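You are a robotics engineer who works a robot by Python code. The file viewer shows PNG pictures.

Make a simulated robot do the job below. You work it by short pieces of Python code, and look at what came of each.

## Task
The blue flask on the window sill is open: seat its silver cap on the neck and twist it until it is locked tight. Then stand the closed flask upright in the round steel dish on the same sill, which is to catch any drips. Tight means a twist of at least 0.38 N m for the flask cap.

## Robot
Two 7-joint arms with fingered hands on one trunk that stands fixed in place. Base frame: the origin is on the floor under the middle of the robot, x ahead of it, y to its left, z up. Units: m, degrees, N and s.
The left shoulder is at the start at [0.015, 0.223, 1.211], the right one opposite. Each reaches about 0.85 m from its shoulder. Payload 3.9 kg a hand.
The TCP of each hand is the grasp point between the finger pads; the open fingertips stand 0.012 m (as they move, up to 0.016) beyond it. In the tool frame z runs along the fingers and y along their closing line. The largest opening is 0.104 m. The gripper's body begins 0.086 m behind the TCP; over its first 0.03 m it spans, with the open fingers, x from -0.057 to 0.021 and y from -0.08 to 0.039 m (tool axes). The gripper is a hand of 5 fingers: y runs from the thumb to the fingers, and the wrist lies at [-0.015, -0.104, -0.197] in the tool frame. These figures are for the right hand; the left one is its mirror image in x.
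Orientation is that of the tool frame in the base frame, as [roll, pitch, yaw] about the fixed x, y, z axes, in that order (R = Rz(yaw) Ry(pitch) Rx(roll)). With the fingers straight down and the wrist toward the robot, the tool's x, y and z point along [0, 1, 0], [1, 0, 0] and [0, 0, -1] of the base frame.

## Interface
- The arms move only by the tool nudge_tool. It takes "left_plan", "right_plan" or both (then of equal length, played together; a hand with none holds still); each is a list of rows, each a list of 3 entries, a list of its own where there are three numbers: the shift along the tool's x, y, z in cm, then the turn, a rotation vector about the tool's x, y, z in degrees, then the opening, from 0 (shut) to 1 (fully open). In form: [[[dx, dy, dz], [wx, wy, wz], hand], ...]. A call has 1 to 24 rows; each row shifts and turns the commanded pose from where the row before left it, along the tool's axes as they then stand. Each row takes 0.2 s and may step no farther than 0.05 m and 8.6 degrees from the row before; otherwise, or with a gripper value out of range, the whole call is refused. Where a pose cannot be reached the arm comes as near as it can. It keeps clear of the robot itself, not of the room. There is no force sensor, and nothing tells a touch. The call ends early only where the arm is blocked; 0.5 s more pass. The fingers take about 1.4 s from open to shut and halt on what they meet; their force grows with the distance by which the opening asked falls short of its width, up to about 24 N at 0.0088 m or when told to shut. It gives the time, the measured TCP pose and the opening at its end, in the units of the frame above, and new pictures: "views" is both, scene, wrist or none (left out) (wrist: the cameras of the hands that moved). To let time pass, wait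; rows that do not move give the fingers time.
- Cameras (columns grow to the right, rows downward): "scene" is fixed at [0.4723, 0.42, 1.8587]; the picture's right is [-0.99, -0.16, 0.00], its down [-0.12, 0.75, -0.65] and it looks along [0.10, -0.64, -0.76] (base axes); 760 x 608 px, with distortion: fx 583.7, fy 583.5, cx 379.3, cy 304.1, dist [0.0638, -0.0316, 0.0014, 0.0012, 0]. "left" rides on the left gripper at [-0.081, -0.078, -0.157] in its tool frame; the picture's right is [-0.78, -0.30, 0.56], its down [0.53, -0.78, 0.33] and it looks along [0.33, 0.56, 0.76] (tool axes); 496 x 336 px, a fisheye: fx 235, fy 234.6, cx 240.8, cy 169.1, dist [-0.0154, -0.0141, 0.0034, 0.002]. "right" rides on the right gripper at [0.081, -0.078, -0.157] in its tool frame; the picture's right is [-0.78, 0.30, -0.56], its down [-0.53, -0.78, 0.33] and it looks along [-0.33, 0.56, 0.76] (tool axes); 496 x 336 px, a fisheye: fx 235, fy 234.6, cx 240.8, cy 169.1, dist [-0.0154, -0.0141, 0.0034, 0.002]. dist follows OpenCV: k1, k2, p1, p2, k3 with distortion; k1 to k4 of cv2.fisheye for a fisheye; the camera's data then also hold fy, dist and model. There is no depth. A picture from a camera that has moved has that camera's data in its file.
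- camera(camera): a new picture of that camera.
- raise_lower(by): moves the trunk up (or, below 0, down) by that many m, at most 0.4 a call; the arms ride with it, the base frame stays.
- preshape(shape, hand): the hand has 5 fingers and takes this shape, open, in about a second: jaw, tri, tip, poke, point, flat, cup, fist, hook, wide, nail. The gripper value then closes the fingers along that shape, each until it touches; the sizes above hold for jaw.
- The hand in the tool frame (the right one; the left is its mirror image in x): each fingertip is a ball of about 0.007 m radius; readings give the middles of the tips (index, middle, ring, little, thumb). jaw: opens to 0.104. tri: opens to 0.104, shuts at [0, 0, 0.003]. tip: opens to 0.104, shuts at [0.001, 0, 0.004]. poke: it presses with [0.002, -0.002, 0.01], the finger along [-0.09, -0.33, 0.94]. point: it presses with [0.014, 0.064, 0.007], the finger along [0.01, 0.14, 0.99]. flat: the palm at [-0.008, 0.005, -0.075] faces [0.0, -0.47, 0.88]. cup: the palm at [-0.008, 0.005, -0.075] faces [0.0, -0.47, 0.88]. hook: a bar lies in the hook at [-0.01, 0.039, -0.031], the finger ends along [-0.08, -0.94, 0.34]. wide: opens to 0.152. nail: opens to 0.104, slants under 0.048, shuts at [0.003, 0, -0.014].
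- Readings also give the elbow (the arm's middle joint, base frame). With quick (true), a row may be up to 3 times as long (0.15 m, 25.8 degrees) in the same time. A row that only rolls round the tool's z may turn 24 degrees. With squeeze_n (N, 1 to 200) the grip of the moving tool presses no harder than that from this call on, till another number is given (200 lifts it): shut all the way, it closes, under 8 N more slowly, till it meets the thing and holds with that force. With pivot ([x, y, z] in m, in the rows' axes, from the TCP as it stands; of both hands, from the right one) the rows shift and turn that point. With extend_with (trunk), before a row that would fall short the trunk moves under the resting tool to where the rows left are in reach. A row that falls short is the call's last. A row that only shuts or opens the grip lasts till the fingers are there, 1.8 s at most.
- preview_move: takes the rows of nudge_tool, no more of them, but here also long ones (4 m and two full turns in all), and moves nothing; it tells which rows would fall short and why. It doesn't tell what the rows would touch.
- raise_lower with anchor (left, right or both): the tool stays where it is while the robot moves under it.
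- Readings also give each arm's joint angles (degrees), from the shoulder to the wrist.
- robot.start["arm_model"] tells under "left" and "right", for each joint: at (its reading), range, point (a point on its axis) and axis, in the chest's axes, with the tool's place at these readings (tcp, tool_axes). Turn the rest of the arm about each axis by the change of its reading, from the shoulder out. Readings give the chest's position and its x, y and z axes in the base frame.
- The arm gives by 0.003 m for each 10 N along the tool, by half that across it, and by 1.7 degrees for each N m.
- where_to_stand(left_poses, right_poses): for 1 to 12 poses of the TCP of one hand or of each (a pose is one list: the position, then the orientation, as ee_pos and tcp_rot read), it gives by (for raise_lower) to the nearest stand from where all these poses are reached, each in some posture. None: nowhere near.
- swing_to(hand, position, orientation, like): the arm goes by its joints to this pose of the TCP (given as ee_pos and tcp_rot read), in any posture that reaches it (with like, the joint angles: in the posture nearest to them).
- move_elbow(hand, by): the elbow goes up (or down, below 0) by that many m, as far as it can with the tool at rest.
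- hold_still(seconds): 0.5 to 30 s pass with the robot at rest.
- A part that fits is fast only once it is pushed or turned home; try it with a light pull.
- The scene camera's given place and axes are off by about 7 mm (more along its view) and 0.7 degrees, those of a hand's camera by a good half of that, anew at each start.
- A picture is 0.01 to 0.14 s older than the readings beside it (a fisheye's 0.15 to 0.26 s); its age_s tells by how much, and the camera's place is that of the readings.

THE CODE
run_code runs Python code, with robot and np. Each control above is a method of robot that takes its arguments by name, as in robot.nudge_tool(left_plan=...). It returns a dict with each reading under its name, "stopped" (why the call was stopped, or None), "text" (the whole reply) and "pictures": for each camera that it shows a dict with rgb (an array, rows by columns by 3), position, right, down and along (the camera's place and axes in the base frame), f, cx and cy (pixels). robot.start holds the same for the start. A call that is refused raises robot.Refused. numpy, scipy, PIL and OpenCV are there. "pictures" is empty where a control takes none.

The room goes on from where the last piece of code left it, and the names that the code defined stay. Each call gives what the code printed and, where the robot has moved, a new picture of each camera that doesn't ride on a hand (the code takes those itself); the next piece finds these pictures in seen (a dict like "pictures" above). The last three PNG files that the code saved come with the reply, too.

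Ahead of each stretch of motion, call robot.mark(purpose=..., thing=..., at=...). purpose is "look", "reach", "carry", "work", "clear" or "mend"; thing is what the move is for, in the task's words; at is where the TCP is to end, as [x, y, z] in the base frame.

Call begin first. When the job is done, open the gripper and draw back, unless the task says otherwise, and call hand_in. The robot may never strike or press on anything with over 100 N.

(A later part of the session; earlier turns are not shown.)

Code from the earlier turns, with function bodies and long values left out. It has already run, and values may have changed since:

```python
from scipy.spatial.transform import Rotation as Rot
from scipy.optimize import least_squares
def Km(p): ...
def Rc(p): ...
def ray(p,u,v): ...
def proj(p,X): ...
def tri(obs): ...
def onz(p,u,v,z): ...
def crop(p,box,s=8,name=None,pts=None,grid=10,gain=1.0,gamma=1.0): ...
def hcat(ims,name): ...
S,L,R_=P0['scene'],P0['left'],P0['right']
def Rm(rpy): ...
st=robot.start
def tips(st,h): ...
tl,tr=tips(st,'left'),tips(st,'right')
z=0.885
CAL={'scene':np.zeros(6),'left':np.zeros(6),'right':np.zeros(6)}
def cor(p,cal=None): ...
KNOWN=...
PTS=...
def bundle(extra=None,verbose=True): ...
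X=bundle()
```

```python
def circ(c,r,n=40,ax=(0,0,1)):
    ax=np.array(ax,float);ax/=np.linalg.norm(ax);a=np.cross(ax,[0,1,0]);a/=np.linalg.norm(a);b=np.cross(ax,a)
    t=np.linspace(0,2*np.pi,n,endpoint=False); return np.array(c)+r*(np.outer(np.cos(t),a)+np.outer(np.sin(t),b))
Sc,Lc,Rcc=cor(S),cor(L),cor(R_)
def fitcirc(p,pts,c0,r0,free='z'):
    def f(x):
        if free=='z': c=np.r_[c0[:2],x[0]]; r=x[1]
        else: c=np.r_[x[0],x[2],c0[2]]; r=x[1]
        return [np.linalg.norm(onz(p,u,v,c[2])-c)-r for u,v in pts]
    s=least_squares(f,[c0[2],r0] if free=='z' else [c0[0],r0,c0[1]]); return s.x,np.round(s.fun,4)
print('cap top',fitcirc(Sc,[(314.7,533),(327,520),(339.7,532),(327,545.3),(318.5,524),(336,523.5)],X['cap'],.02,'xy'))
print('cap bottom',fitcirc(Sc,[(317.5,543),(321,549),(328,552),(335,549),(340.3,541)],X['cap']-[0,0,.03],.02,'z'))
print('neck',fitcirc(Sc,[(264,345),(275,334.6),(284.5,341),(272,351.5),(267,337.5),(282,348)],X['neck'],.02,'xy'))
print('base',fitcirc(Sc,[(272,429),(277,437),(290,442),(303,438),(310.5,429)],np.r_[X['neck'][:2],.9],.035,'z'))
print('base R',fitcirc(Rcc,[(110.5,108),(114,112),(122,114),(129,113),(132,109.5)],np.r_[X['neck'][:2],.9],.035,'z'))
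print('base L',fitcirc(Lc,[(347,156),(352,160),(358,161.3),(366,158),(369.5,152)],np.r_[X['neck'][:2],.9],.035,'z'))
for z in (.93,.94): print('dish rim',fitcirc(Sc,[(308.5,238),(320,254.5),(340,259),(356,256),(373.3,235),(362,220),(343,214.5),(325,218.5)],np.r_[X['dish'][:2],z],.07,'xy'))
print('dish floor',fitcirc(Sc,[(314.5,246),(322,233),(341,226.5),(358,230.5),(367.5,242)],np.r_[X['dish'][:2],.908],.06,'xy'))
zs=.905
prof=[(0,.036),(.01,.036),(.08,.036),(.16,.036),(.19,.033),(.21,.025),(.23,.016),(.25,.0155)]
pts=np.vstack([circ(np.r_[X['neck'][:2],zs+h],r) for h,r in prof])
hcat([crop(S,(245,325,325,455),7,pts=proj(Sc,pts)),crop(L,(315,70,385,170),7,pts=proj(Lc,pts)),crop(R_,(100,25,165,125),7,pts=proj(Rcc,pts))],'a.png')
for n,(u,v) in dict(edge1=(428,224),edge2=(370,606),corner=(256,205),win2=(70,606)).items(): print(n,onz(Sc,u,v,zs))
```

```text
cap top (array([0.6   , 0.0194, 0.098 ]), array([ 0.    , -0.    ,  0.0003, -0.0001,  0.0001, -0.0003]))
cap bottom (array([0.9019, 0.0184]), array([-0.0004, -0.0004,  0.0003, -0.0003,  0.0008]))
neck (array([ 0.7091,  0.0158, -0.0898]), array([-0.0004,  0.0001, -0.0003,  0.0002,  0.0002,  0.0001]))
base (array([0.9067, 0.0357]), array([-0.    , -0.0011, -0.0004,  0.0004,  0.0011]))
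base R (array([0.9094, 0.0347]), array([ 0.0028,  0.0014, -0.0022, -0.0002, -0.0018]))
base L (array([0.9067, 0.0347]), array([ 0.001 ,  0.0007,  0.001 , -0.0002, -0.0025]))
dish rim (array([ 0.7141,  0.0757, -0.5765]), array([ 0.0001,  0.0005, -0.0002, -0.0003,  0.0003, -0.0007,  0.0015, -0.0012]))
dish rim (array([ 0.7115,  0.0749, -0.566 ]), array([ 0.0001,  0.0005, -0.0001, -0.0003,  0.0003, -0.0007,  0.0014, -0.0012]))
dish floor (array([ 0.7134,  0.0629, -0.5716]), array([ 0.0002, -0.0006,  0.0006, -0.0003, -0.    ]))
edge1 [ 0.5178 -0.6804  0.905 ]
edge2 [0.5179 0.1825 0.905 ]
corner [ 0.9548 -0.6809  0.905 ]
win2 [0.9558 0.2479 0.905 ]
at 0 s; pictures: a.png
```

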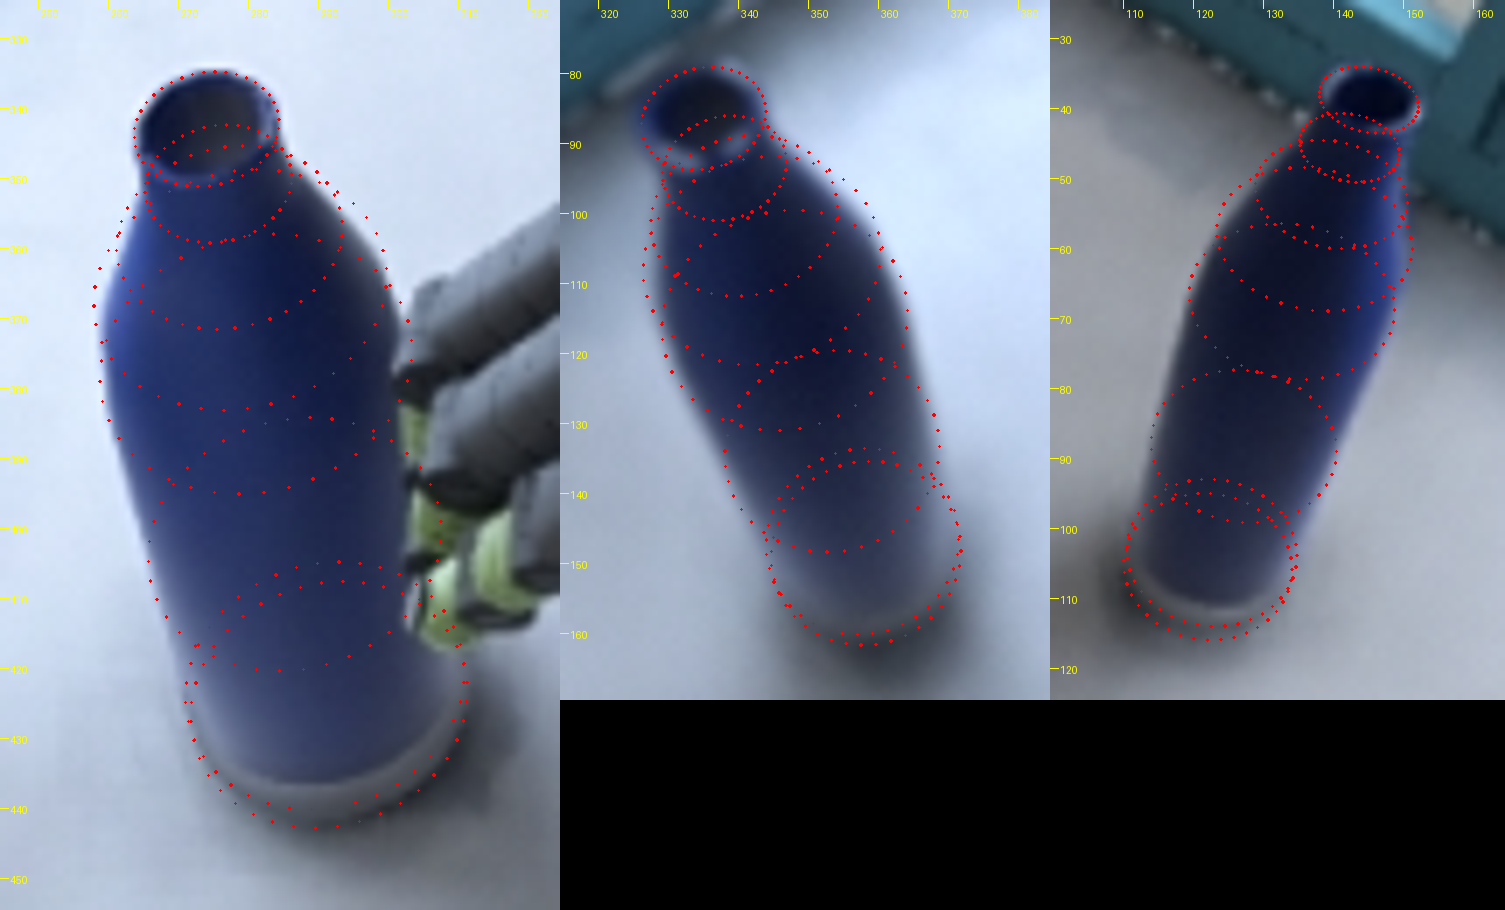

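```python
AM=robot.start['arm_model']
def fk(h,q):
    m=AM[h]; R=np.eye(3); t=np.zeros(3); pts=[]
    for i in range(7):
        a=np.array(m['axis'][i]);a=a/np.linalg.norm(a); p=np.array(m['point'][i])
        pts.append(R@p+t)
        Ri=Rot.from_rotvec(a*np.radians(q[i]-m['at'][i])).as_matrix()
        t=R@(p-Ri@p)+t; R=R@Ri
    return R@np.array(m['tcp'])+t, R@np.array(m['tool_axes']).T, np.array(pts)
def Rdown(phi): return Rm([180,0,90+phi])
def Rside(psi):
    z=np.array([np.cos(np.radians(psi)),np.sin(np.radians(psi)),0]);x=np.array([0,0,1.]);return np.array([x,np.cross(z,x),z]).T
def rpy(R): return Rot.from_matrix(R).as_euler('xyz',degrees=True)
CMD={'left':(np.array(st['left_ee_pos']),Rdown(0)),'right':(np.array(st['right_ee_pos']),Rdown(0))}
def rows_from(start,poses):
    p,R=start; out=[]
    for p1,R1,g in poses:
        d=R.T@(np.array(p1)-p)*100; w=np.degrees(Rot.from_matrix(R.T@R1).as_rotvec())
        out.append([d.tolist(),w.tolist(),float(g)]); p,R=np.array(p1),R1
    return out
print(robot.where_to_stand(left_poses=[[.71,-.09,1.15,180,0,90+f] for f in (20,-25,-70)])['text'])
for spot in [(.58,.03),(.575,.08)]:
  for f0 in (60,90):
    poses=[([.6,.098,1.0],Rdown(f0),.7),([.6,.098,.923],Rdown(f0),.7),([.6,.12,1.2],Rdown(f0),.7),([*spot,1.15],Rdown(f0),.7)]+[([*spot,1.15],Rdown(f),.7) for f in range(f0-15,-165,-15)]
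    r=robot.preview_move(left_plan=rows_from(CMD['left'],poses)); print(spot,f0,r['text'])
print(r.keys())
```

```text
by: None
(0.58, 0.03) 60 left hand would fall short: row 16, 17, 18 (row 16: the arm is stretched; short by 0.002 m and 12.0 degrees; no clear posture reaches the last pose from here; with extend_with the robot looks for a place from which the rows are in reach)
left fingertips at the last pose, as now bent (base frame): [[0.524, 0.008, 1.148], [0.532, -0.007, 1.147], [0.54, -0.022, 1.151], [0.55, -0.034, 1.17], [0.629, 0.061, 1.149]]
(0.58, 0.03) 90 left hand would fall short: row 4, 18, 19, 20 (row 4: joint 2, 3, 6 at its end (1 is at the shoulder); short by 0.046 m and 0.0 degrees; no clear posture reaches the last pose from here; with extend_with the robot looks for a place from which the rows are in reach)
left fingertips at the last pose, as now bent (base frame): [[0.524, 0.008, 1.148], [0.532, -0.007, 1.147], [0.54, -0.022, 1.151], [0.55, -0.034, 1.17], [0.628, 0.061, 1.149]]
(0.575, 0.08) 60 left hand would fall short: row 16, 17, 18 (row 16: the arm is stretched; short by 0.001 m and 5.0 degrees; no clear posture reaches the last pose from here; it does with the tool turned by [-8.0, -29.0, 0.0] degrees about the base axes; with extend_with the robot looks for a place from which the rows are in reach)
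left fingertips at the last pose, as now bent (base frame): [[0.519, 0.058, 1.148], [0.527, 0.043, 1.147], [0.534, 0.028, 1.151], [0.545, 0.016, 1.17], [0.623, 0.112, 1.149]]
(0.575, 0.08) 90 left hand would fall short: row 18, 19, 20 (row 18: the arm is stretched; short by 0.001 m and 5.0 degrees; no clear posture reaches the last pose from here; it does with the tool turned by [-8.0, -29.0, 0.0] degrees about the base axes; with extend_with the robot looks for a place from which the rows are in reach)
left fingertips at the last pose, as now bent (base frame): [[0.519, 0.058, 1.148], [0.527, 0.043, 1.147], [0.534, 0.028, 1.151], [0.545, 0.016, 1.17], [0.623, 0.111, 1.149]]
dict_keys(['stopped', 'text', 'left hand would fall short', 'left fingertips at the last pose, as now bent (base frame)', 'pictures'])
at 0 s; pictures: scene
```

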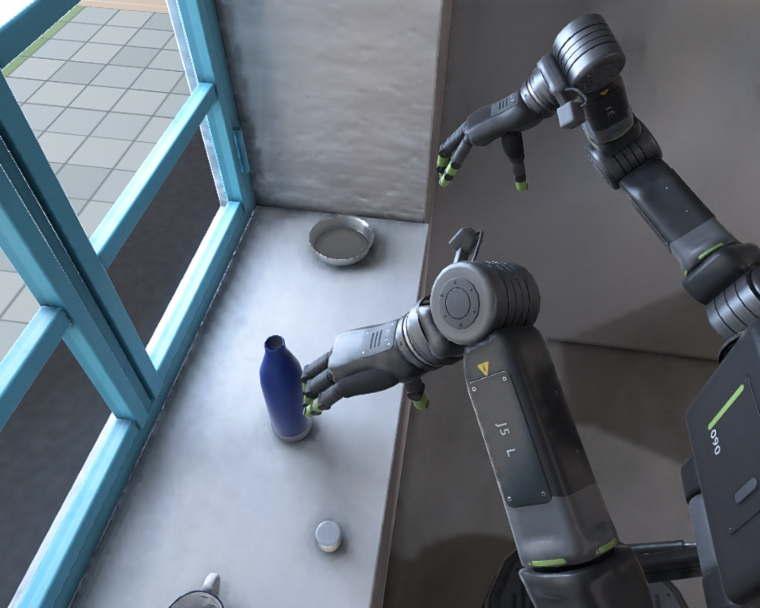

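```python
from scipy.spatial.transform import Slerp
FL=np.array([.7094,-.090]); ZS=.905; CAP=np.array([.5998,.0982]); DISH=np.array([.713,-.571])
def lin(a,b,n):
    sl=Slerp([0,1],Rot.from_matrix([a[1],b[1]]))
    return [(np.array(a[0])+(np.array(b[0])-a[0])*t,sl(t).as_matrix(),a[2]+(b[2]-a[2])*t) for t in np.linspace(0,1,n+1)[1:]]
def side(xy,z,psi,back=0,g=1):
    R=Rside(psi); return (np.r_[xy,z]-R[:,2]*back,R,g)
for psi,psiw,psid in [(40,55,0),(50,65,-10)]:
    a=(*CMD['right'],1); b=side(FL,1.035,psi,.12)
    poses=lin(a,b,8)+[side(FL,1.035,psi),side([.58,.06],1.05,psiw),side([.58,.06],1.035,psiw)]+lin(side([.58,.06],1.1,psiw),side(DISH,1.1,psid),6)+[side(DISH,1.04,psid),side(DISH,1.04,psid,.12)]
    r=robot.preview_move(right_plan=rows_from(CMD['right'],poses)); print(psi,r['text'])
CH=np.array(st['chest position']); CA=np.array(st['chest axes']).T
def ik(h,p,R,q0,wq=1e-3,qref=None):
    m=AM[h]; lo,hi=np.array(m['range']).T; pc=CA.T@(np.array(p)-CH); Rt=CA.T@R
    def f(q):
        a,b,_=fk(h,q); return np.r_[(a-pc)*1000,np.degrees(Rot.from_matrix(b.T@Rt).as_rotvec())*3,wq*(q-(q0 if qref is None else qref))]
    s=least_squares(f,np.clip(q0,lo+.1,hi-.1),bounds=(lo,hi)); return s.x,np.linalg.norm(s.fun[:6]),(fk(h,s.x)[2]@CA.T+CH)
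q=np.array(st['right_joint angles'])
for p,R,g in poses:
    q,e,pts=ik('right',p,R,q,.02); print(p.round(3),q.round(0),round(e,1),pts[3].round(2),pts[5].round(2))
```

```text
40 right hand would fall short: row 8, 9, 10, 11, 12, 13, 14, 15, 16, 17 (row 8: the arm would meet the robot's body; short by 0.013 m and 4.0 degrees; another posture of the arm reaches the last pose; with extend_with the robot looks for a place from which the rows are in reach)
right fingertips at the last pose, as now bent (base frame): [[0.594, -0.627, 1.047], [0.595, -0.628, 1.03], [0.591, -0.628, 1.013], [0.572, -0.626, 0.998], [0.593, -0.51, 1.041]]
50 right hand would fall short: row 10, 12, 13, 14, 15, 16, 17, 18, 19 (row 10: the arm would meet the robot's body; short by 0.003 m and 0.0 degrees; another posture of the arm reaches the last pose; with extend_with the robot looks for a place from which the rows are in reach)
right fingertips at the last pose, as now bent (base frame): [[0.586, -0.606, 1.047], [0.587, -0.607, 1.03], [0.583, -0.606, 1.013], [0.565, -0.601, 0.998], [0.605, -0.491, 1.041]]
[ 0.453 -0.313  1.276] [  99.   62.  -50.  102.  -98.   99. -135.] 0.0 [ 0.18 -0.51  1.25] [ 0.33 -0.36  1.46]
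[ 0.478 -0.294  1.242] [  90.   66.  -50.  107.  -99.   84. -126.] 0.0 [ 0.16 -0.52  1.22] [ 0.34 -0.36  1.41]
[ 0.504 -0.276  1.207] [  80.   69.  -50.  111. -103.   68. -115.] 0.0 [ 0.15 -0.52  1.2 ] [ 0.35 -0.36  1.35]
[ 0.53  -0.257  1.173] [  71.   70.  -51.  113. -112.   53. -103.] 0.0 [ 0.14 -0.53  1.18] [ 0.36 -0.36  1.29]
[ 0.555 -0.238  1.138] [  59.   68.  -49.  113. -127.   41.  -86.] 0.0 [ 0.14 -0.52  1.15] [ 0.38 -0.34  1.22]
[ 0.581 -0.219  1.104] [  44.   59.  -41.  111. -147.   34.  -71.] 0.0 [ 0.15 -0.5   1.09] [ 0.39 -0.32  1.15]
[ 0.607 -0.201  1.069] [  31.   44.  -30.  105. -163.   28.  -64.] 0.0 [ 0.15 -0.45  1.01] [ 0.41 -0.3   1.09]
[ 0.632 -0.182  1.035] [  23.   22.  -15.   95. -164.   20.  -79.] 0.0 [ 0.15 -0.34  0.93] [ 0.43 -0.27  1.02]
[ 0.709 -0.09   1.035] [  35.    1.  -10.   75. -164.   18.  -99.] 0.0 [ 0.21 -0.22  0.95] [ 0.5  -0.17  1.02]
[0.58 0.06 1.05] [  21.   -9.  -19.   96. -164.   29. -106.] 0.0 [ 0.14 -0.17  0.91] [ 0.4  -0.07  1.04]
[0.58  0.06  1.035] [  20.   -8.  -19.   95. -163.   26. -106.] 0.0 [ 0.14 -0.17  0.91] [ 0.4  -0.07  1.02]
[ 0.602 -0.045  1.1  ] [  22.  -23.    4.  106. -164.   42. -125.] 1.3 [ 0.14 -0.1   0.93] [ 0.4  -0.14  1.08]
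[ 0.624 -0.15   1.1  ] [  25.  -23.   17.  105. -164.   40. -130.] 4.9 [ 0.16 -0.1   0.94] [ 0.41 -0.2   1.08]
[ 0.646 -0.256  1.1  ] [  33.  -23.   31.  101. -164.   37. -137.] 7.6 [ 0.19 -0.1   0.96] [ 0.42 -0.26  1.08]
[ 0.669 -0.361  1.1  ] [  46.  -23.   49.   92. -164.   31. -150.] 7.3 [ 0.24 -0.11  1.  ] [ 0.45 -0.32  1.08]
[ 0.691 -0.466  1.1  ] [  64.  -19.   71.   79. -164.   20. -168.] 0.0 [ 0.3  -0.13  1.07] [ 0.49 -0.37  1.09]
[ 0.713 -0.571  1.1  ] [  69.   -4.   72.   55. -164.    1. -169.] 0.0 [ 0.32 -0.22  1.09] [ 0.54 -0.43  1.09]
[ 0.713 -0.571  1.04 ] [  60.    1.   61.   48. -159.   -6. -159.] 0.0 [ 0.3  -0.25  1.05] [ 0.54 -0.43  1.03]
[ 0.595 -0.55   1.04 ] [  50.  -15.   67.   88. -162.   16. -158.] 0.0 [ 0.26 -0.15  1.01] [ 0.42 -0.41  1.03]
at 0 s; pictures: scene
```

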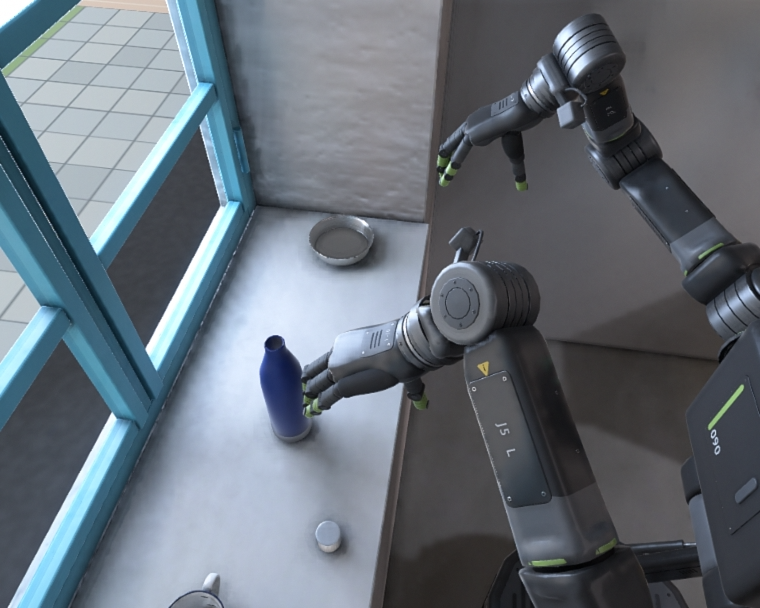

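```python
for psi,psiw,psid in [(60,80,15),(70,90,15),(70,85,25),(80,95,20)]:
    a=(*CMD['right'],1); b=side(FL,1.035,psi,.12)
    poses=lin(a,b,8)+[side(FL,1.035,psi),side([.58,.06],1.05,psiw),side([.58,.06],1.035,psiw)]+lin(side([.58,.06],1.1,psiw),side(DISH,1.1,psid),6)+[side(DISH,1.04,psid),side(DISH,1.04,psid,.12)]
    r=robot.preview_move(right_plan=rows_from(CMD['right'],poses)); print(psi,psiw,psid,r['text'].split('\n')[0])
    if psi==70 and psid==15:
      q=np.array(st['right_joint angles'])
      for p,R,g in poses:
        q,e,pts=ik('right',p,R,q,.02); print(p.round(3),q.round(0),round(e,1),pts[3].round(2),pts[5].round(2))
```

```text
60 80 15 every row is in reach
70 90 15 every row is in reach
[ 0.457 -0.316  1.276] [  99.   61.  -50.   99.  -97.   99. -139.] 0.0 [ 0.18 -0.5   1.25] [ 0.35 -0.36  1.46]
[ 0.487 -0.3    1.242] [  90.   64.  -49.  100.  -95.   86. -133.] 0.0 [ 0.17 -0.51  1.22] [ 0.37 -0.38  1.41]
[ 0.518 -0.283  1.207] [  80.   66.  -49.  100.  -94.   71. -129.] 0.0 [ 0.16 -0.52  1.2 ] [ 0.39 -0.39  1.36]
[ 0.548 -0.267  1.173] [  71.   66.  -49.   99.  -93.   55. -126.] 0.0 [ 0.16 -0.52  1.17] [ 0.41 -0.4   1.29]
[ 0.578 -0.251  1.138] [  62.   63.  -48.   96.  -92.   41. -125.] 0.0 [ 0.16 -0.51  1.14] [ 0.43 -0.39  1.23]
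[ 0.608 -0.235  1.104] [  54.   57.  -47.   91.  -87.   29. -129.] 0.0 [ 0.17 -0.49  1.11] [ 0.45 -0.39  1.16]
[ 0.638 -0.219  1.069] [  45.   47.  -39.   82.  -77.   22. -142.] 0.0 [ 0.19 -0.46  1.06] [ 0.48 -0.37  1.09]
[ 0.668 -0.203  1.035] [  39.   31.  -24.   70.  -67.   25. -162.] 0.0 [ 0.2  -0.39  1.  ] [ 0.5  -0.35  1.02]
[ 0.709 -0.09   1.035] [  47.   19.  -34.   61.  -74.   16. -159.] 0.0 [ 0.25 -0.32  1.01] [ 0.54 -0.24  1.02]
[0.58 0.06 1.05] [  45.   21.  -49.   83.  -86.   15. -138.] 0.0 [ 0.24 -0.33  1.  ] [ 0.48 -0.14  1.04]
[0.58  0.06  1.035] [  43.   19.  -46.   81.  -83.   17. -145.] 0.0 [ 0.23 -0.32  0.98] [ 0.48 -0.14  1.02]
[ 0.602 -0.045  1.1  ] [  36.   22.  -26.   94. -118.   28. -113.] 0.0 [ 0.21 -0.34  0.97] [ 0.46 -0.22  1.08]
[ 0.624 -0.15   1.1  ] [  31.   26.  -16.   96. -126.   28. -108.] 0.0 [ 0.18 -0.36  0.96] [ 0.45 -0.29  1.09]
[ 0.646 -0.256  1.1  ] [  29.   28.   -7.   93. -132.   28. -104.] 0.0 [ 0.17 -0.38  0.96] [ 0.44 -0.35  1.09]
[ 0.669 -0.361  1.1  ] [  30.   29.    1.   86. -139.   26. -102.] 0.0 [ 0.17 -0.38  0.97] [ 0.45 -0.41  1.09]
[ 0.691 -0.466  1.1  ] [  35.   29.    7.   74. -146.   23. -102.] 0.0 [ 0.19 -0.39  0.99] [ 0.47 -0.46  1.09]
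[ 0.713 -0.571  1.1  ] [  46.   30.   11.   54. -154.   16. -103.] 0.0 [ 0.23 -0.39  1.02] [ 0.5  -0.52  1.09]
[ 0.713 -0.571  1.04 ] [  44.   32.    2.   47. -148.    5. -101.] 0.0 [ 0.22 -0.4   1.02] [ 0.5  -0.52  1.03]
[ 0.597 -0.602  1.04 ] [  18.   37.   18.   75. -145.   14.  -97.] 0.0 [ 0.11 -0.42  0.97] [ 0.38 -0.55  1.03]
70 85 25 every row is in reach
80 95 20 every row is in reach
at 0 s; pictures: scene
```

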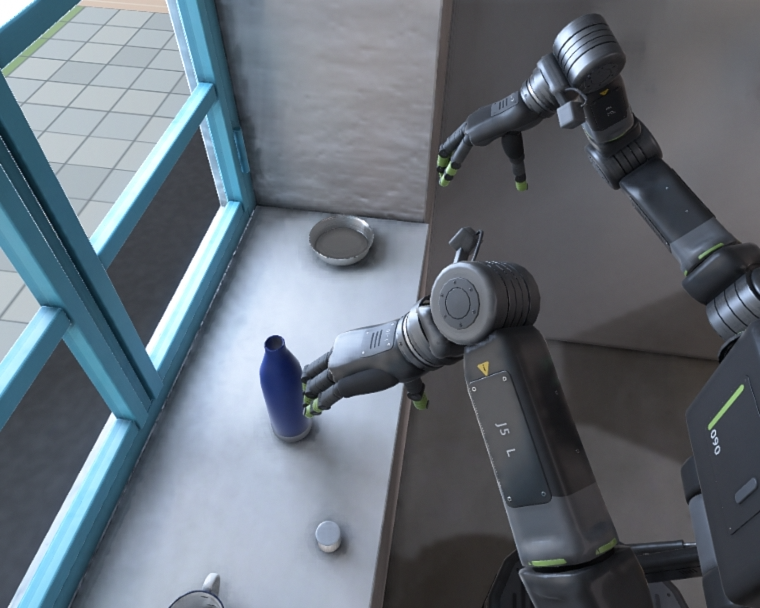

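```python
LOG=[];GR={'left':1.0,'right':1.0}
def ease(n):
    t=np.linspace(0,1,n+1)[1:]; 
    v=np.minimum(1,np.minimum((np.arange(n)+.7)/3,(n-np.arange(n)-.3)/3)); s=np.cumsum(v); return s/s[-1]
def seg(a,b,n):
    sl=Slerp([0,1],Rot.from_matrix([a[1],b[1]]))
    return [(np.array(a[0])+(np.array(b[0])-np.array(a[0]))*t,sl(min(t,1)).as_matrix(),a[2]+(b[2]-a[2])*t) for t in ease(n)]
def cur(h): return (CMD[h][0].copy(),CMD[h][1].copy(),GR[h])
def maxstep(rows): return round(max(np.linalg.norm(r[0]) for r in rows),2),round(max(np.linalg.norm(r[1]) for r in rows),2)
def show(r,hs=('left','right')):
    print('t',r['clock'],'stopped',r['stopped'])
    for h in hs:
        p=np.array(r[h+'_ee_pos']);R=Rm(r[h+'_tcp_rot'])
        print(h,p,r[h+'_tcp_rot'],'w',r[h+'_width'],'err mm',((p-CMD[h][0])*1000).round(1),'err deg(base)',np.degrees(Rot.from_matrix(R@CMD[h][1].T).as_rotvec()).round(2),'q',r[h+'_joint angles'])
def go(left=None,right=None,pre=False,**kw):
    a={}
    if left is not None: a['left_plan']=rows_from(CMD['left'],left)
    if right is not None: a['right_plan']=rows_from(CMD['right'],right)
    if pre:
        print({k:maxstep(v) for k,v in a.items()}); r=robot.preview_move(**a); print([l for l in r['text'].split('\n') if 'fingertips' not in l]); return r
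    r=robot.nudge_tool(**a,**kw)
    for h,pl in (('left',left),('right',right)):
        if pl is not None: CMD[h]=(np.array(pl[-1][0]),pl[-1][1]); GR[h]=pl[-1][2]
    LOG.append(r); show(r); return r
def snap(c):
    r=robot.camera(camera=c); p=r['pictures'][c]; p['name']=c; return p
robot.mark(purpose='reach',thing='silver cap (left hand) and blue flask (right hand)',at=[.5998,.0982,.985])
r=robot.preshape(shape='tri',hand='left'); print(r['text'])
PSI=65
lp=seg(cur('left'),(np.r_[CAP,.985],Rdown(10),.68),20); rp=seg(cur('right'),side(FL,1.035,PSI,.10),20)
go(lp,rp,pre=True)
```

```text
clock: 0.9
left_ee_pos: [0.5366, 0.0651, 1.2983]
left_tcp_rot: [-179.9, -0.1, 90.1]
left_width: 0.1021
left_shape: tri
left_fingertips: [[-0.0074, 0.0577, 0.0029], [0.0084, 0.0591, 0.0043], [0.0255, -0.0067, -0.0502], [0.0365, -0.0085, -0.0555], [-0.0003, -0.0591, 0.0025]]
left_joint angles: [118.4, 19.6, -78.1, 75.2, 79.0, -96.1, 54.1]
left_elbow: [0.293, 0.3137, 1.3611]
right_ee_pos: [0.4267, -0.332, 1.31]
right_tcp_rot: [-179.8, -0.1, 89.9]
right_width: 0.1039
right_shape: jaw
right_fingertips: [[0.0062, 0.058, 0.0024], [-0.0108, 0.0591, 0.004], [-0.0281, 0.0586, 0.0002], [-0.0429, 0.0567, -0.0185], [0.0, -0.0594, 0.0024]]
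right_joint angles: [107.7, 57.4, -52.1, 97.8, -98.5, 111.7, -144.8]
right_elbow: [0.1943, -0.4924, 1.2792]
trunk travel left (down, up): [-0.325, 0.066]
chest position: [-0.0234, -0.0018, 1.2101]
chest axes: [[0.9998, 0.0001, -0.0187], [0.0, 1.0, 0.0013], [0.0187, -0.0013, 0.9998]]
{'left_plan': (np.float64(1.85), np.float64(0.57)), 'right_plan': (np.float64(2.27), np.float64(5.33))}
['every row is in reach']
at 1 s; pictures: scene
```

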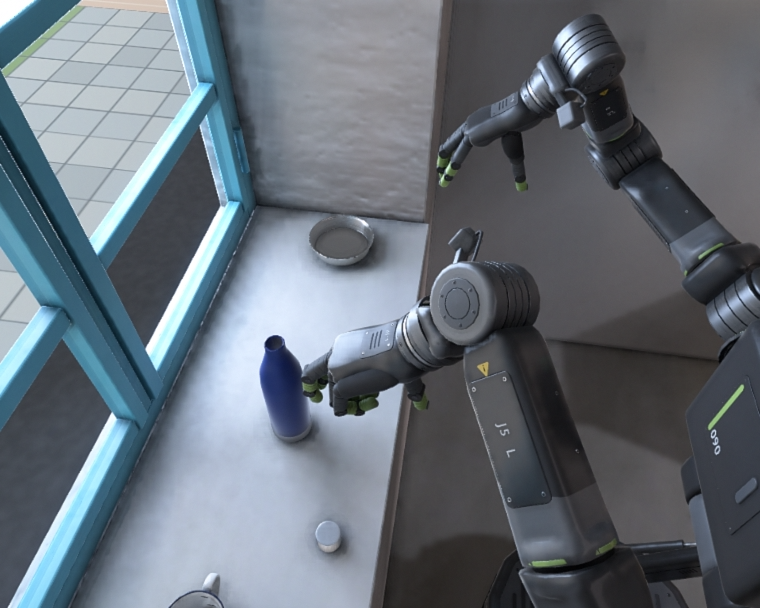

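```python
lp=seg(cur('left'),(np.r_[CAP,.985],Rdown(10),.68),16); rp=seg(cur('right'),side(FL,1.035,PSI,.10),16)
r=go(lp,rp)
print(r['left_fingertips'],r['chest position'])
S1,L1,R1=snap('scene'),snap('left'),snap('right'); st1=r
def capmodel(c,ztop,h=.029,r=.019,ax=(0,0,1)):
    ax=np.array(ax,float);t=np.r_[c,ztop]
    return np.vstack([circ(t,r,ax=ax),circ(t-ax*h,r,ax=ax)])
prof=[(0,.035),(.08,.035),(.16,.035),(.19,.0305),(.21,.0225),(.23,.016),(.25,.0157)]
def flaskmodel(c,z=ZS): return np.vstack([circ(np.r_[c,z+h],r) for h,r in prof])
pts=np.vstack([capmodel(CAP,.933),flaskmodel(FL)])
crop(L1,(0,0,496,336),3,'a.png',pts=proj(cor(L1),np.vstack([pts,tips(r,'left')])),grid=20)
crop(R1,(0,0,496,336),3,'b.png',pts=proj(cor(R1),np.vstack([pts,tips(r,'right')])),grid=20)
```

```text
t 5.4 stopped None
left [0.5971 0.0982 0.9859] [179.9, 0.0, 100.0] w 0.0713 err mm [-2.7  0.   0.9] err deg(base) [ 0.02 -0.1   0.  ] q [90.5, 25.6, -94.0, 85.2, 53.8, -74.3, 76.1]
right [ 0.6648 -0.1791  1.0363] [140.5, -89.7, 104.4] w 0.1039 err mm [-2.3  1.5  1.3] err deg(base) [-0.29 -0.07 -0.1 ] q [54.8, 45.3, -66.1, 78.2, -103.7, -8.2, -100.1]
[[-0.0076, 0.0434, 0.0045], [0.0083, 0.0425, 0.0039], [0.0247, -0.0064, -0.0553], [0.0358, -0.0079, -0.0621], [-0.001, -0.0425, 0.0024]] [-0.023, -0.0006, 1.2108]
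at 5 s; pictures: scene, a.png, b.png
```

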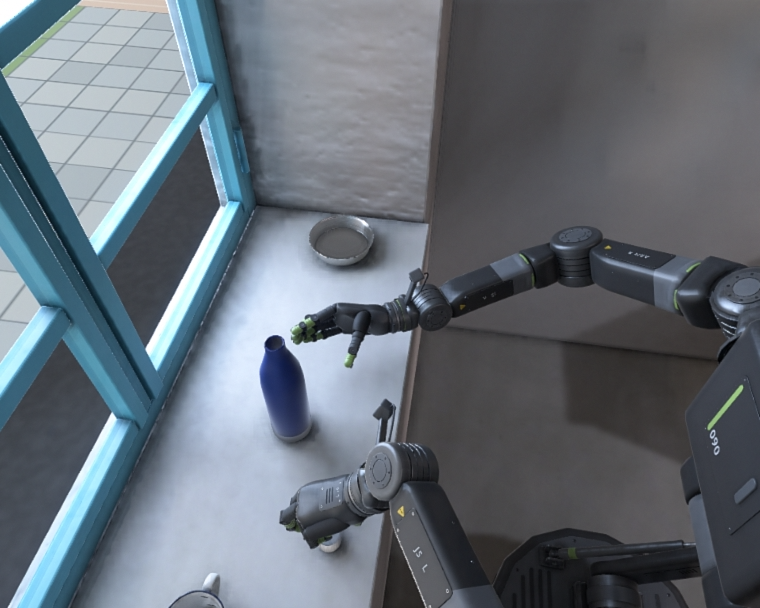

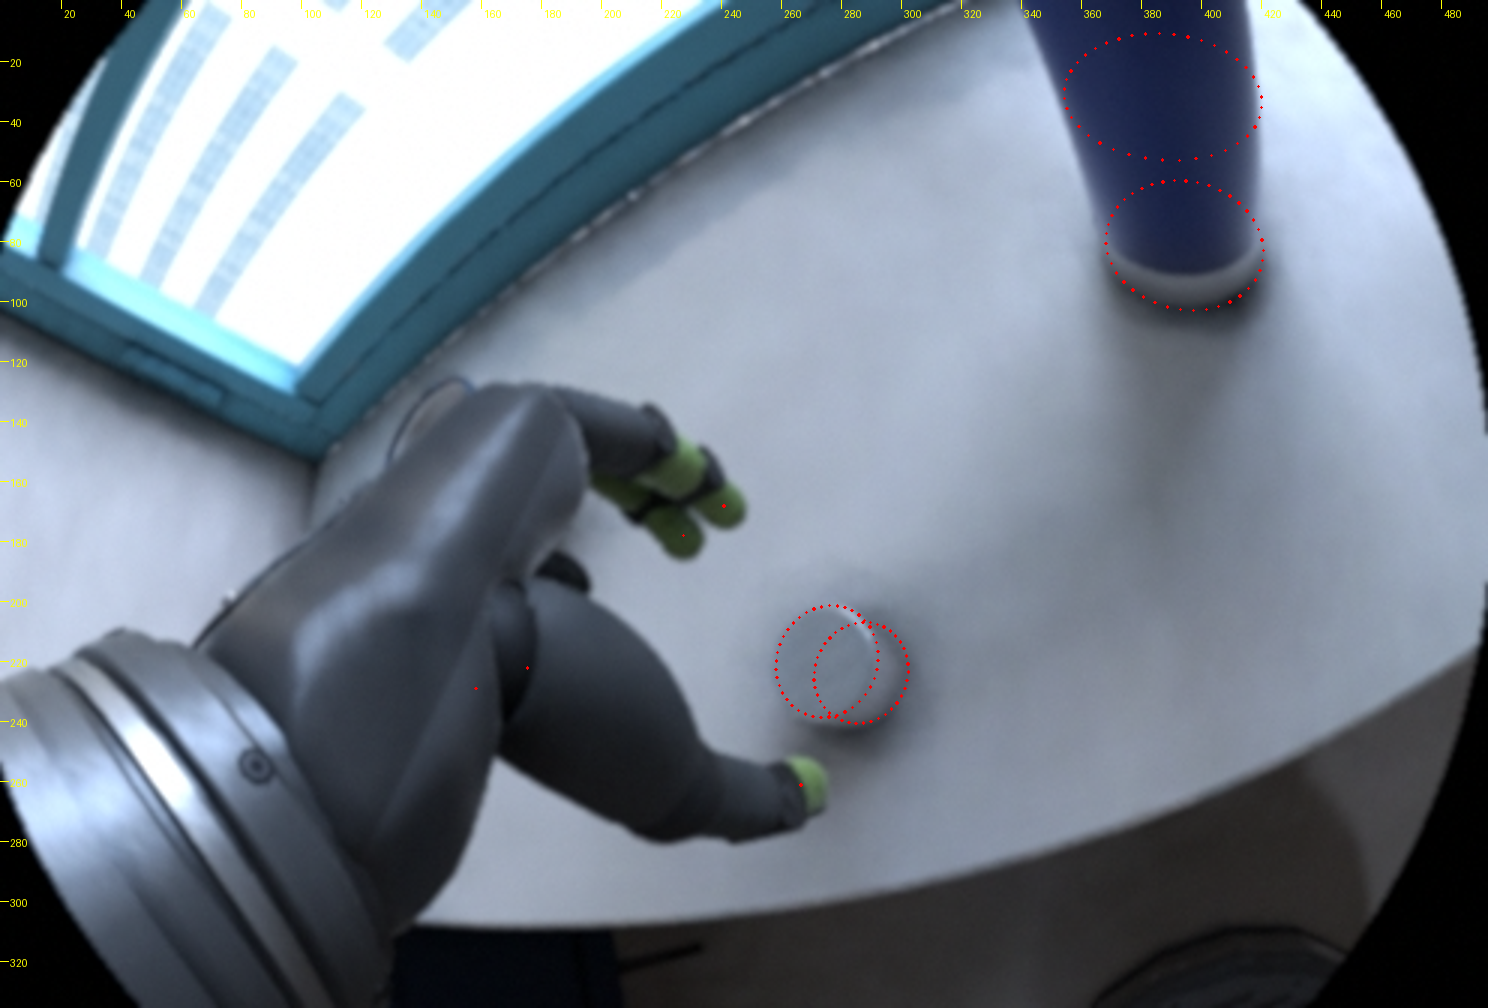

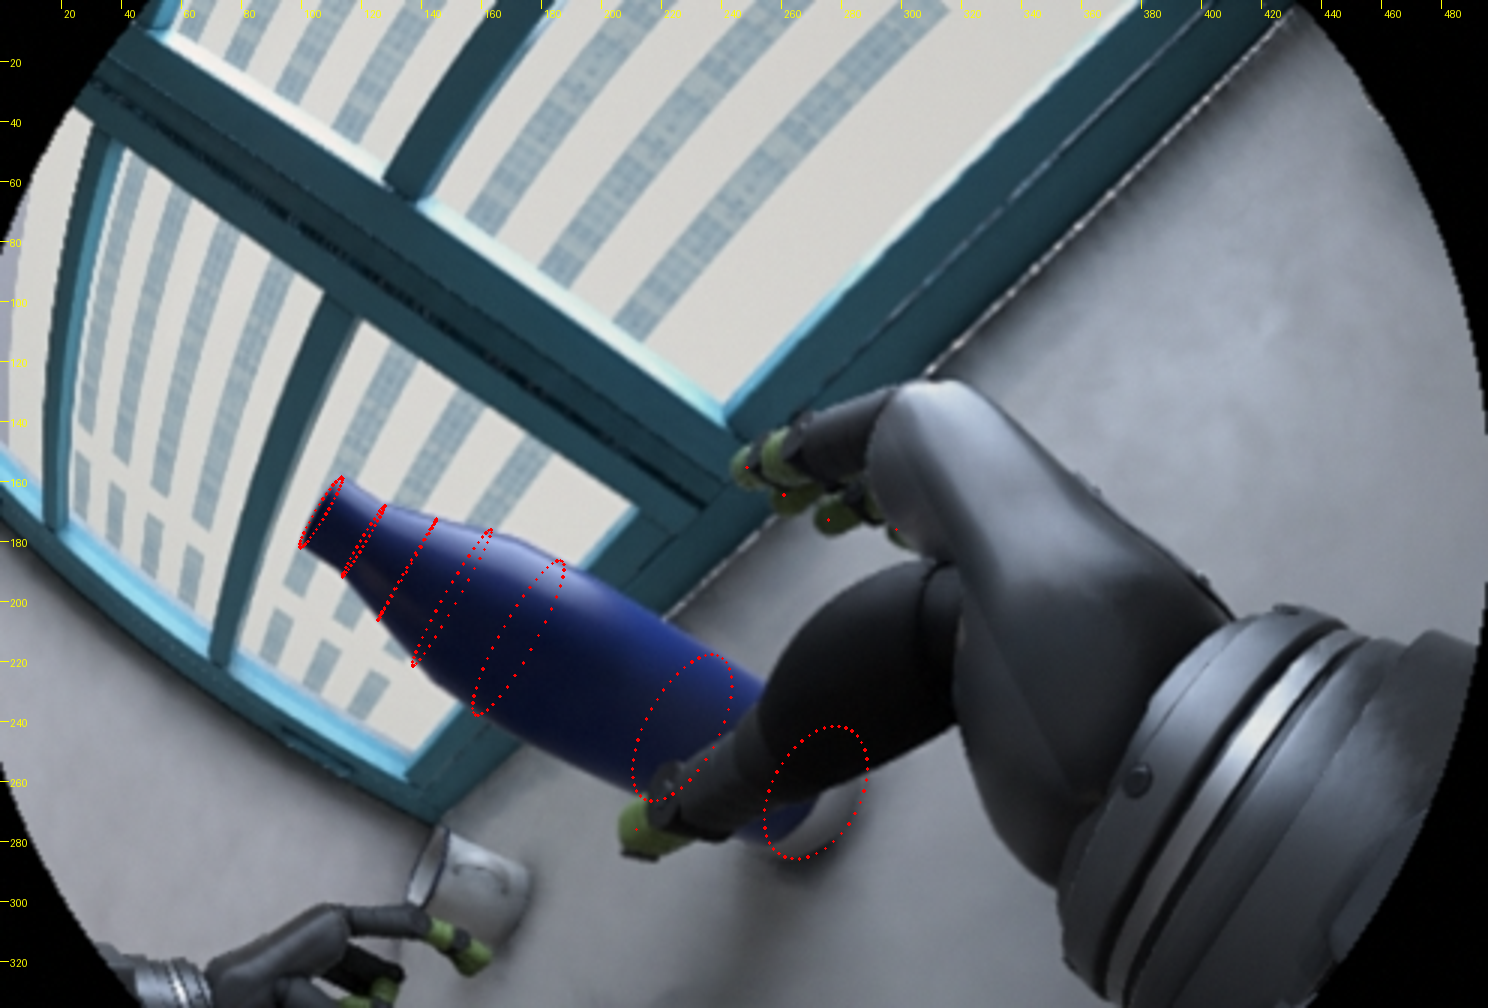

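```python
def stretch(p,box,s,pts=None):
    q=dict(p); a=p['rgb'].astype(float); sub=a[box[1]:box[3],box[0]:box[2]]; lo,hi=np.percentile(sub,1),np.percentile(sub,99.7)
    q['rgb']=np.clip((a-lo)/(hi-lo)*255,0,255).astype(np.uint8); return crop(q,box,s,pts=pts)
hcat([stretch(L1,(245,190,315,255),11),stretch(L1,(245,190,315,255),11,proj(cor(L1),capmodel(CAP,.933)))],'a.png')
hcat([crop(R1,(90,145,150,215),10,pts=proj(cor(R1),flaskmodel(FL))),crop(S1,(280,305,370,375),9,pts=proj(cor(S1),tips(st1,'right')))],'b.png')
hcat([crop(R1,(125,295,175,336),10,pts=proj(cor(R1),tips(st1,'left'))),crop(S1,(270,495,350,560),10,pts=proj(cor(S1),tips(st1,'left')))],'c.png')
r2=robot.camera(camera='left'); print(r2.keys())
```

```text
dict_keys(['stopped', 'text', 'taken', 'pictures'])
at 5 s; pictures: a.png, b.png, c.png
```

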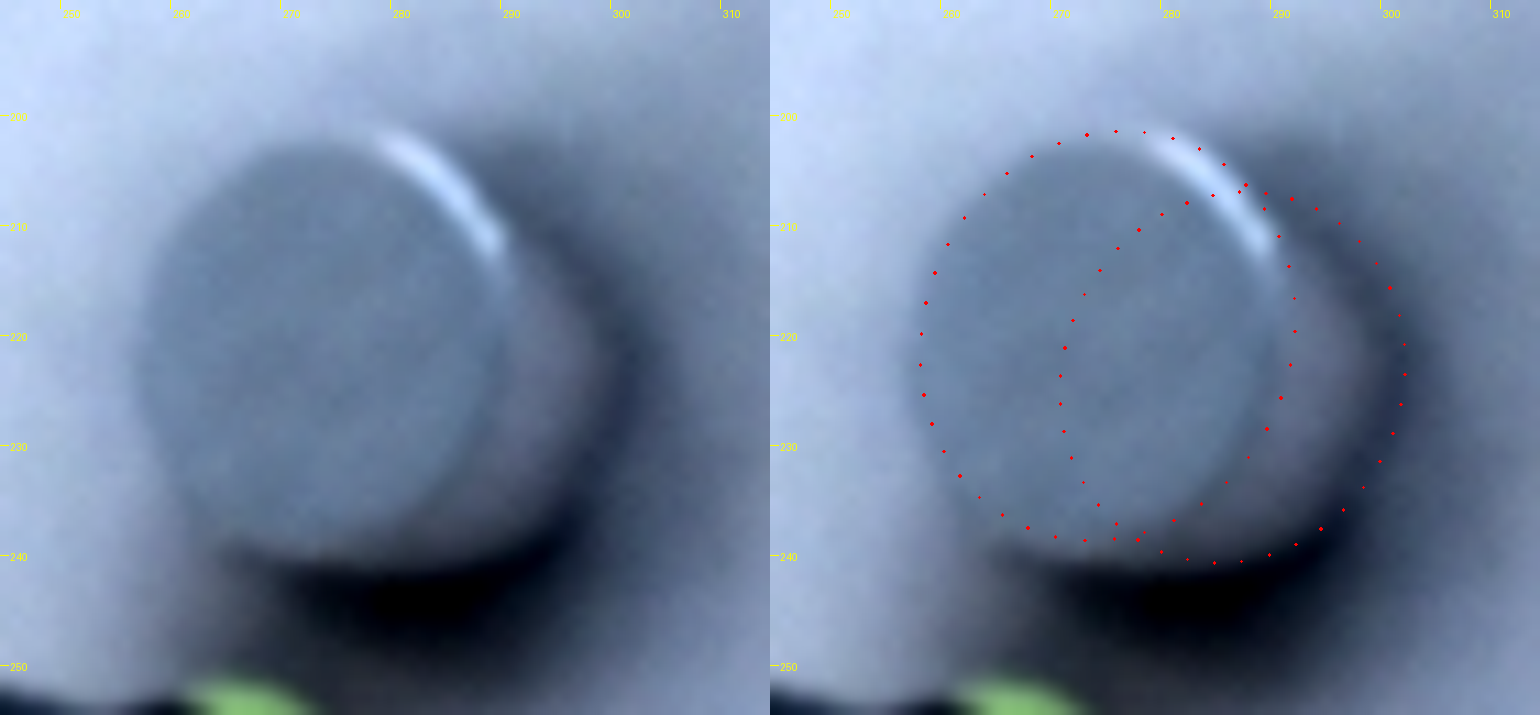

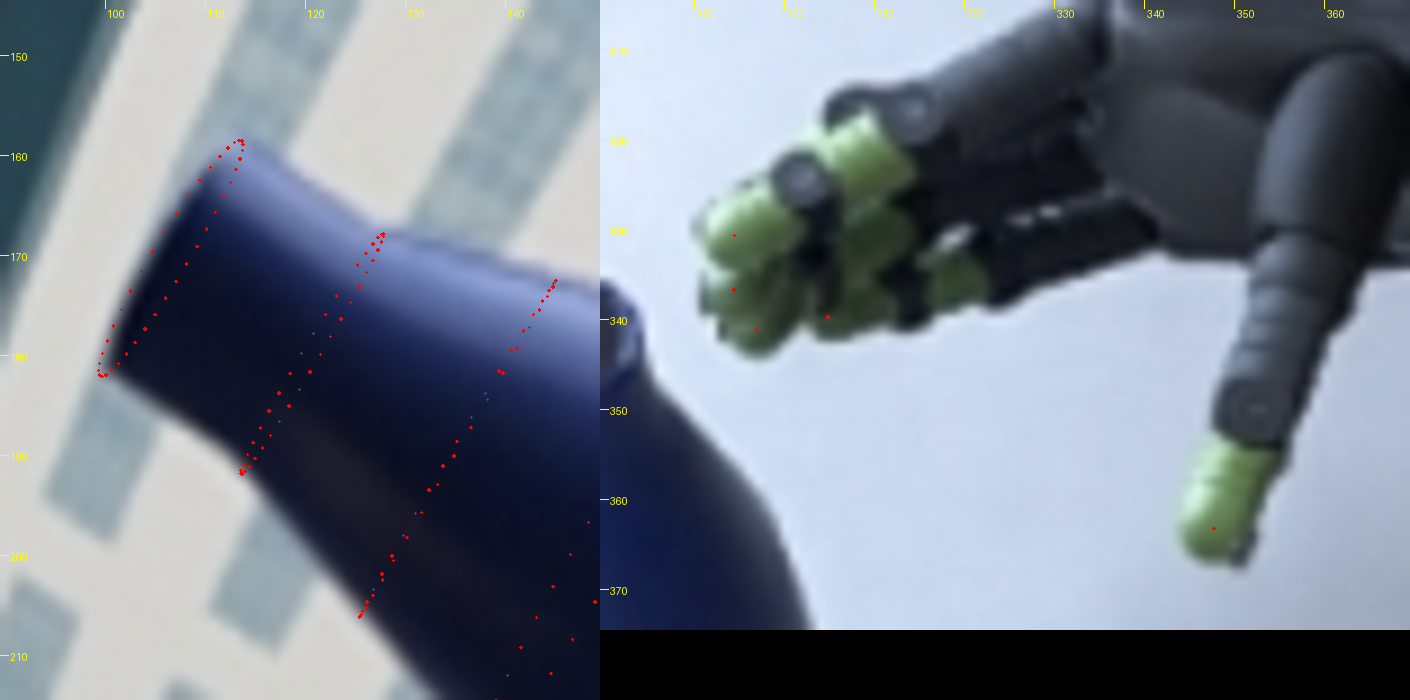

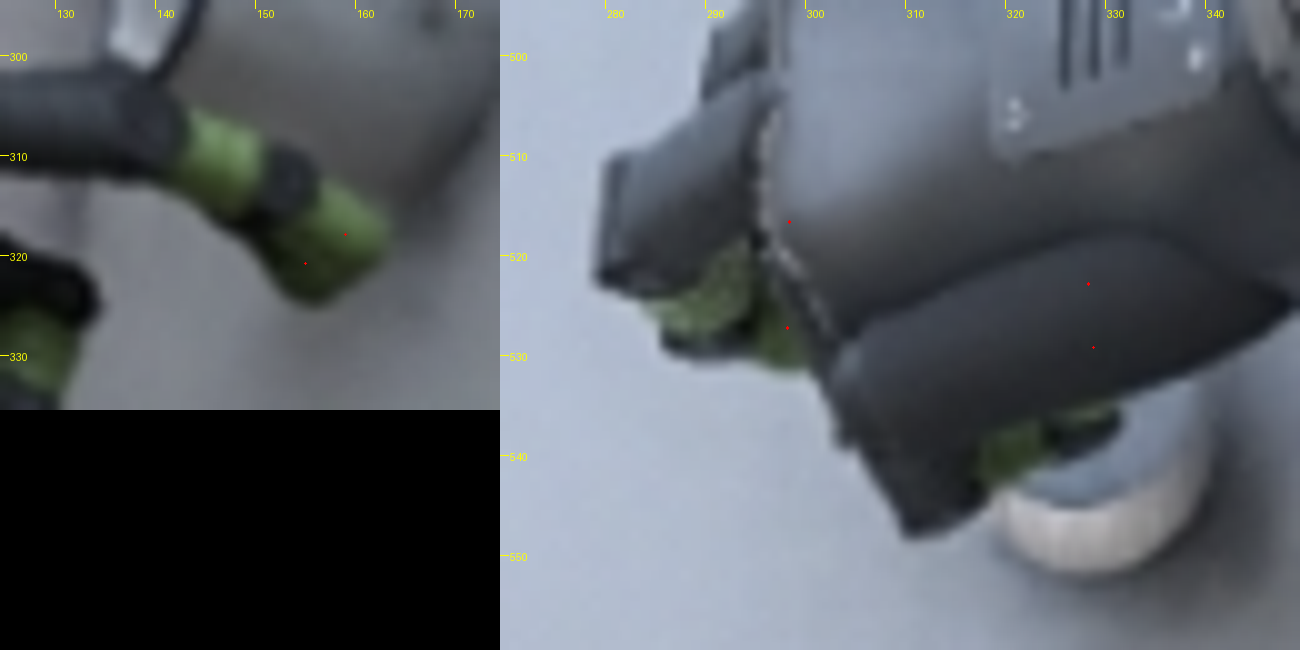

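```python
tl1,tr1=tips(st1,'left'),tips(st1,'right')
PTS['cap'].append((L1,273.8,220.6,.7)); PTS['neck'].append((R1,106.8,170,.6))
PTS['W1'].append((R1,241,140,1)); PTS['W2'].append((R1,212,169,1))
KNOWN+=[(S1,tr1[4],(347.7,363.3),1),(S1,tr1[0],(294.8,330.2),1),(R1,tl1[0],(159.5,318),1.2),(R1,tl1[1],(155.5,321),1.2),(L1,tl1[0],(241.5,168.7),1.2),(L1,tl1[1],(227,179),1.2)]
X=bundle()
print(fitcirc(cor(L1),[(299,222),(298,230),(293,238),(284,241.5),(297,215)],X['cap']-[0,0,.026],.019,'z'))
print(fitcirc(cor(S),[(317.5,543),(321,549),(328,552),(335,549),(340.3,541)],X['cap']-[0,0,.03],.02,'z'))
print('base',fitcirc(cor(L1),[(368.5,86),(375,95),(393,100.5),(410,97),(420,86)],np.r_[X['neck'][:2],.9],.035,'z'))
print('base',fitcirc(cor(S),[(272,429),(277,437),(290,442),(303,438),(310.5,429)],np.r_[X['neck'][:2],.9],.035,'z'))
```

```text
cost 9.215500074615814 n 108
scene [  0.09 -12.32  -2.18   0.36   0.34  -0.16] [3.23 3.36 3.31 0.21 0.21 0.16]
left [-0.41 -1.74  1.49 -0.19 -0.31  0.16] [0.98 0.93 1.79 0.19 0.21 0.23]
right [-0.45  0.5  -5.24  0.05  0.32  0.1 ] [1.13 1.03 1.59 0.15 0.18 0.13]
neck [ 0.7099 -0.09    1.1552] [0.9 0.9 1. ] [[-0.3, -0.3], [0.1, 0.1], [-0.4, 0.1], [-0.0, 0.1]]
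cap [0.5995 0.0991 0.9333] [1.1 1.1 2.4] [[0.0, -0.0], [-0.2, -0.1], [-0.1, -0.0], [0.1, 0.0]]
dish [ 0.709  -0.5554  0.946 ] [4.1 7.2 7.9] [[0.2, 0.5], [1.0, -0.4]]
W1 [ 0.9536 -0.1117  0.9893] [2.4 1.4 1.8] [[0.0, 0.6], [0.2, -0.2], [0.7, 0.5], [-0.9, -0.3]]
W2 [ 0.9565 -0.0139  0.9892] [2.3 1.4 1.8] [[0.2, -0.3], [-0.5, 0.6], [0.1, -0.5], [0.7, -0.1]]
W3 [ 0.9542 -0.5895  0.9894] [3.5 3.5 2. ] [[-0.1, -0.0], [-0.4, 0.5]]
corner [ 0.9547 -0.6784  0.9058] [12.6 24.5 21.2] [[-0.0, 0.0], [0.1, -0.1]]
mug [0.7459 0.2622 0.9825] [ 7.6  8.1 10.9] [[0.0, 0.0], [0.0, -0.0]]
bar [ 0.9552 -0.591   1.2794] [4.1 5.  3.4] [[-0.0, 0.2], [0.6, -0.1]]
[[0.8, 0.1], [0.7, -0.4], [-0.1, 0.2], [0.8, 0.4], [0.2, -0.0], [-0.1, 0.0], [0.2, -0.2], [-0.4, 0.3], [0.3, -0.3], [-0.0, -0.6], [0.2, 0.7], [0.1, 0.1], [0.2, -0.3], [-0.2, 0.2], [-0.2, 0.0], [-0.2, -0.1], [-0.6, -0.2], [0.5, -0.7]]
(array([0.9131, 0.0197]), array([-0.0005,  0.0002,  0.001 ,  0.0002, -0.001 ]))
(array([0.902 , 0.0184]), array([-0.0004, -0.0004,  0.0003, -0.0003,  0.0008]))
base (array([0.9106, 0.0364]), array([ 0.0005,  0.002 , -0.0002, -0.0012, -0.0011]))
base (array([0.9056, 0.0358]), array([-0.    , -0.0011, -0.0004,  0.0004,  0.0011]))
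at 5 s; pictures: none, as the robot has not moved
```

```python
CAP=X['cap'][:2].copy(); FL=X['neck'][:2].copy()
def rebase(h,r,k=1.0): CMD[h]=(CMD[h][0]+k*(np.array(r[h+'_ee_pos'])-CMD[h][0]),CMD[h][1])
rebase('left',st1,.8);rebase('right',st1,.8)
robot.mark(purpose='reach',thing='silver cap (left hand) and blue flask (right hand)',at=[*CAP,.924])
lp=seg(cur('left'),(np.r_[CAP,.924],Rdown(10),.58),7); rp=seg(cur('right'),side(FL,1.035,PSI,-.006,.95),7)
r=go(lp,rp); st2=r
print(r['left_fingertips'],r['right_fingertips'])
L2,R2=snap('left'),snap('right')
crop(L2,(160,120,340,300),5,'a.png',pts=proj(cor(L2),np.vstack([capmodel(CAP,.9333,.027),tips(r,'left')])),grid=20)
crop(R2,(0,0,496,336),3,'b.png',pts=proj(cor(R2),np.vstack([flaskmodel(FL),tips(r,'right')])),grid=20)
```

```text
t 8.0 stopped None
left [0.5992 0.1006 0.925 ] [179.9, 0.0, 100.0] w 0.0617 err mm [-0.3  1.5  1. ] err deg(base) [ 0.02 -0.1   0.  ] q [84.3, 24.9, -95.6, 82.9, 48.1, -69.9, 78.3]
right [ 0.7129 -0.0841  1.0344] [-23.4, -89.8, -91.6] w 0.0934 err mm [ 0.4  0.4 -0.6] err deg(base) [ 0.2  -0.01  0.  ] q [50.2, 23.9, -47.5, 66.0, -106.6, 2.6, -115.6]
[[-0.0088, 0.0371, 0.004], [0.0093, 0.0379, 0.0041], [0.025, -0.0074, -0.056], [0.0366, -0.0083, -0.0615], [0.0007, -0.0377, 0.0025]] [[0.0061, 0.0562, 0.0026], [-0.0106, 0.0567, 0.0039], [-0.0269, 0.0558, 0.0008], [-0.0431, 0.0555, -0.0175], [-0.0001, -0.0574, 0.0018]]
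at 8 s; pictures: scene, a.png, b.png
```

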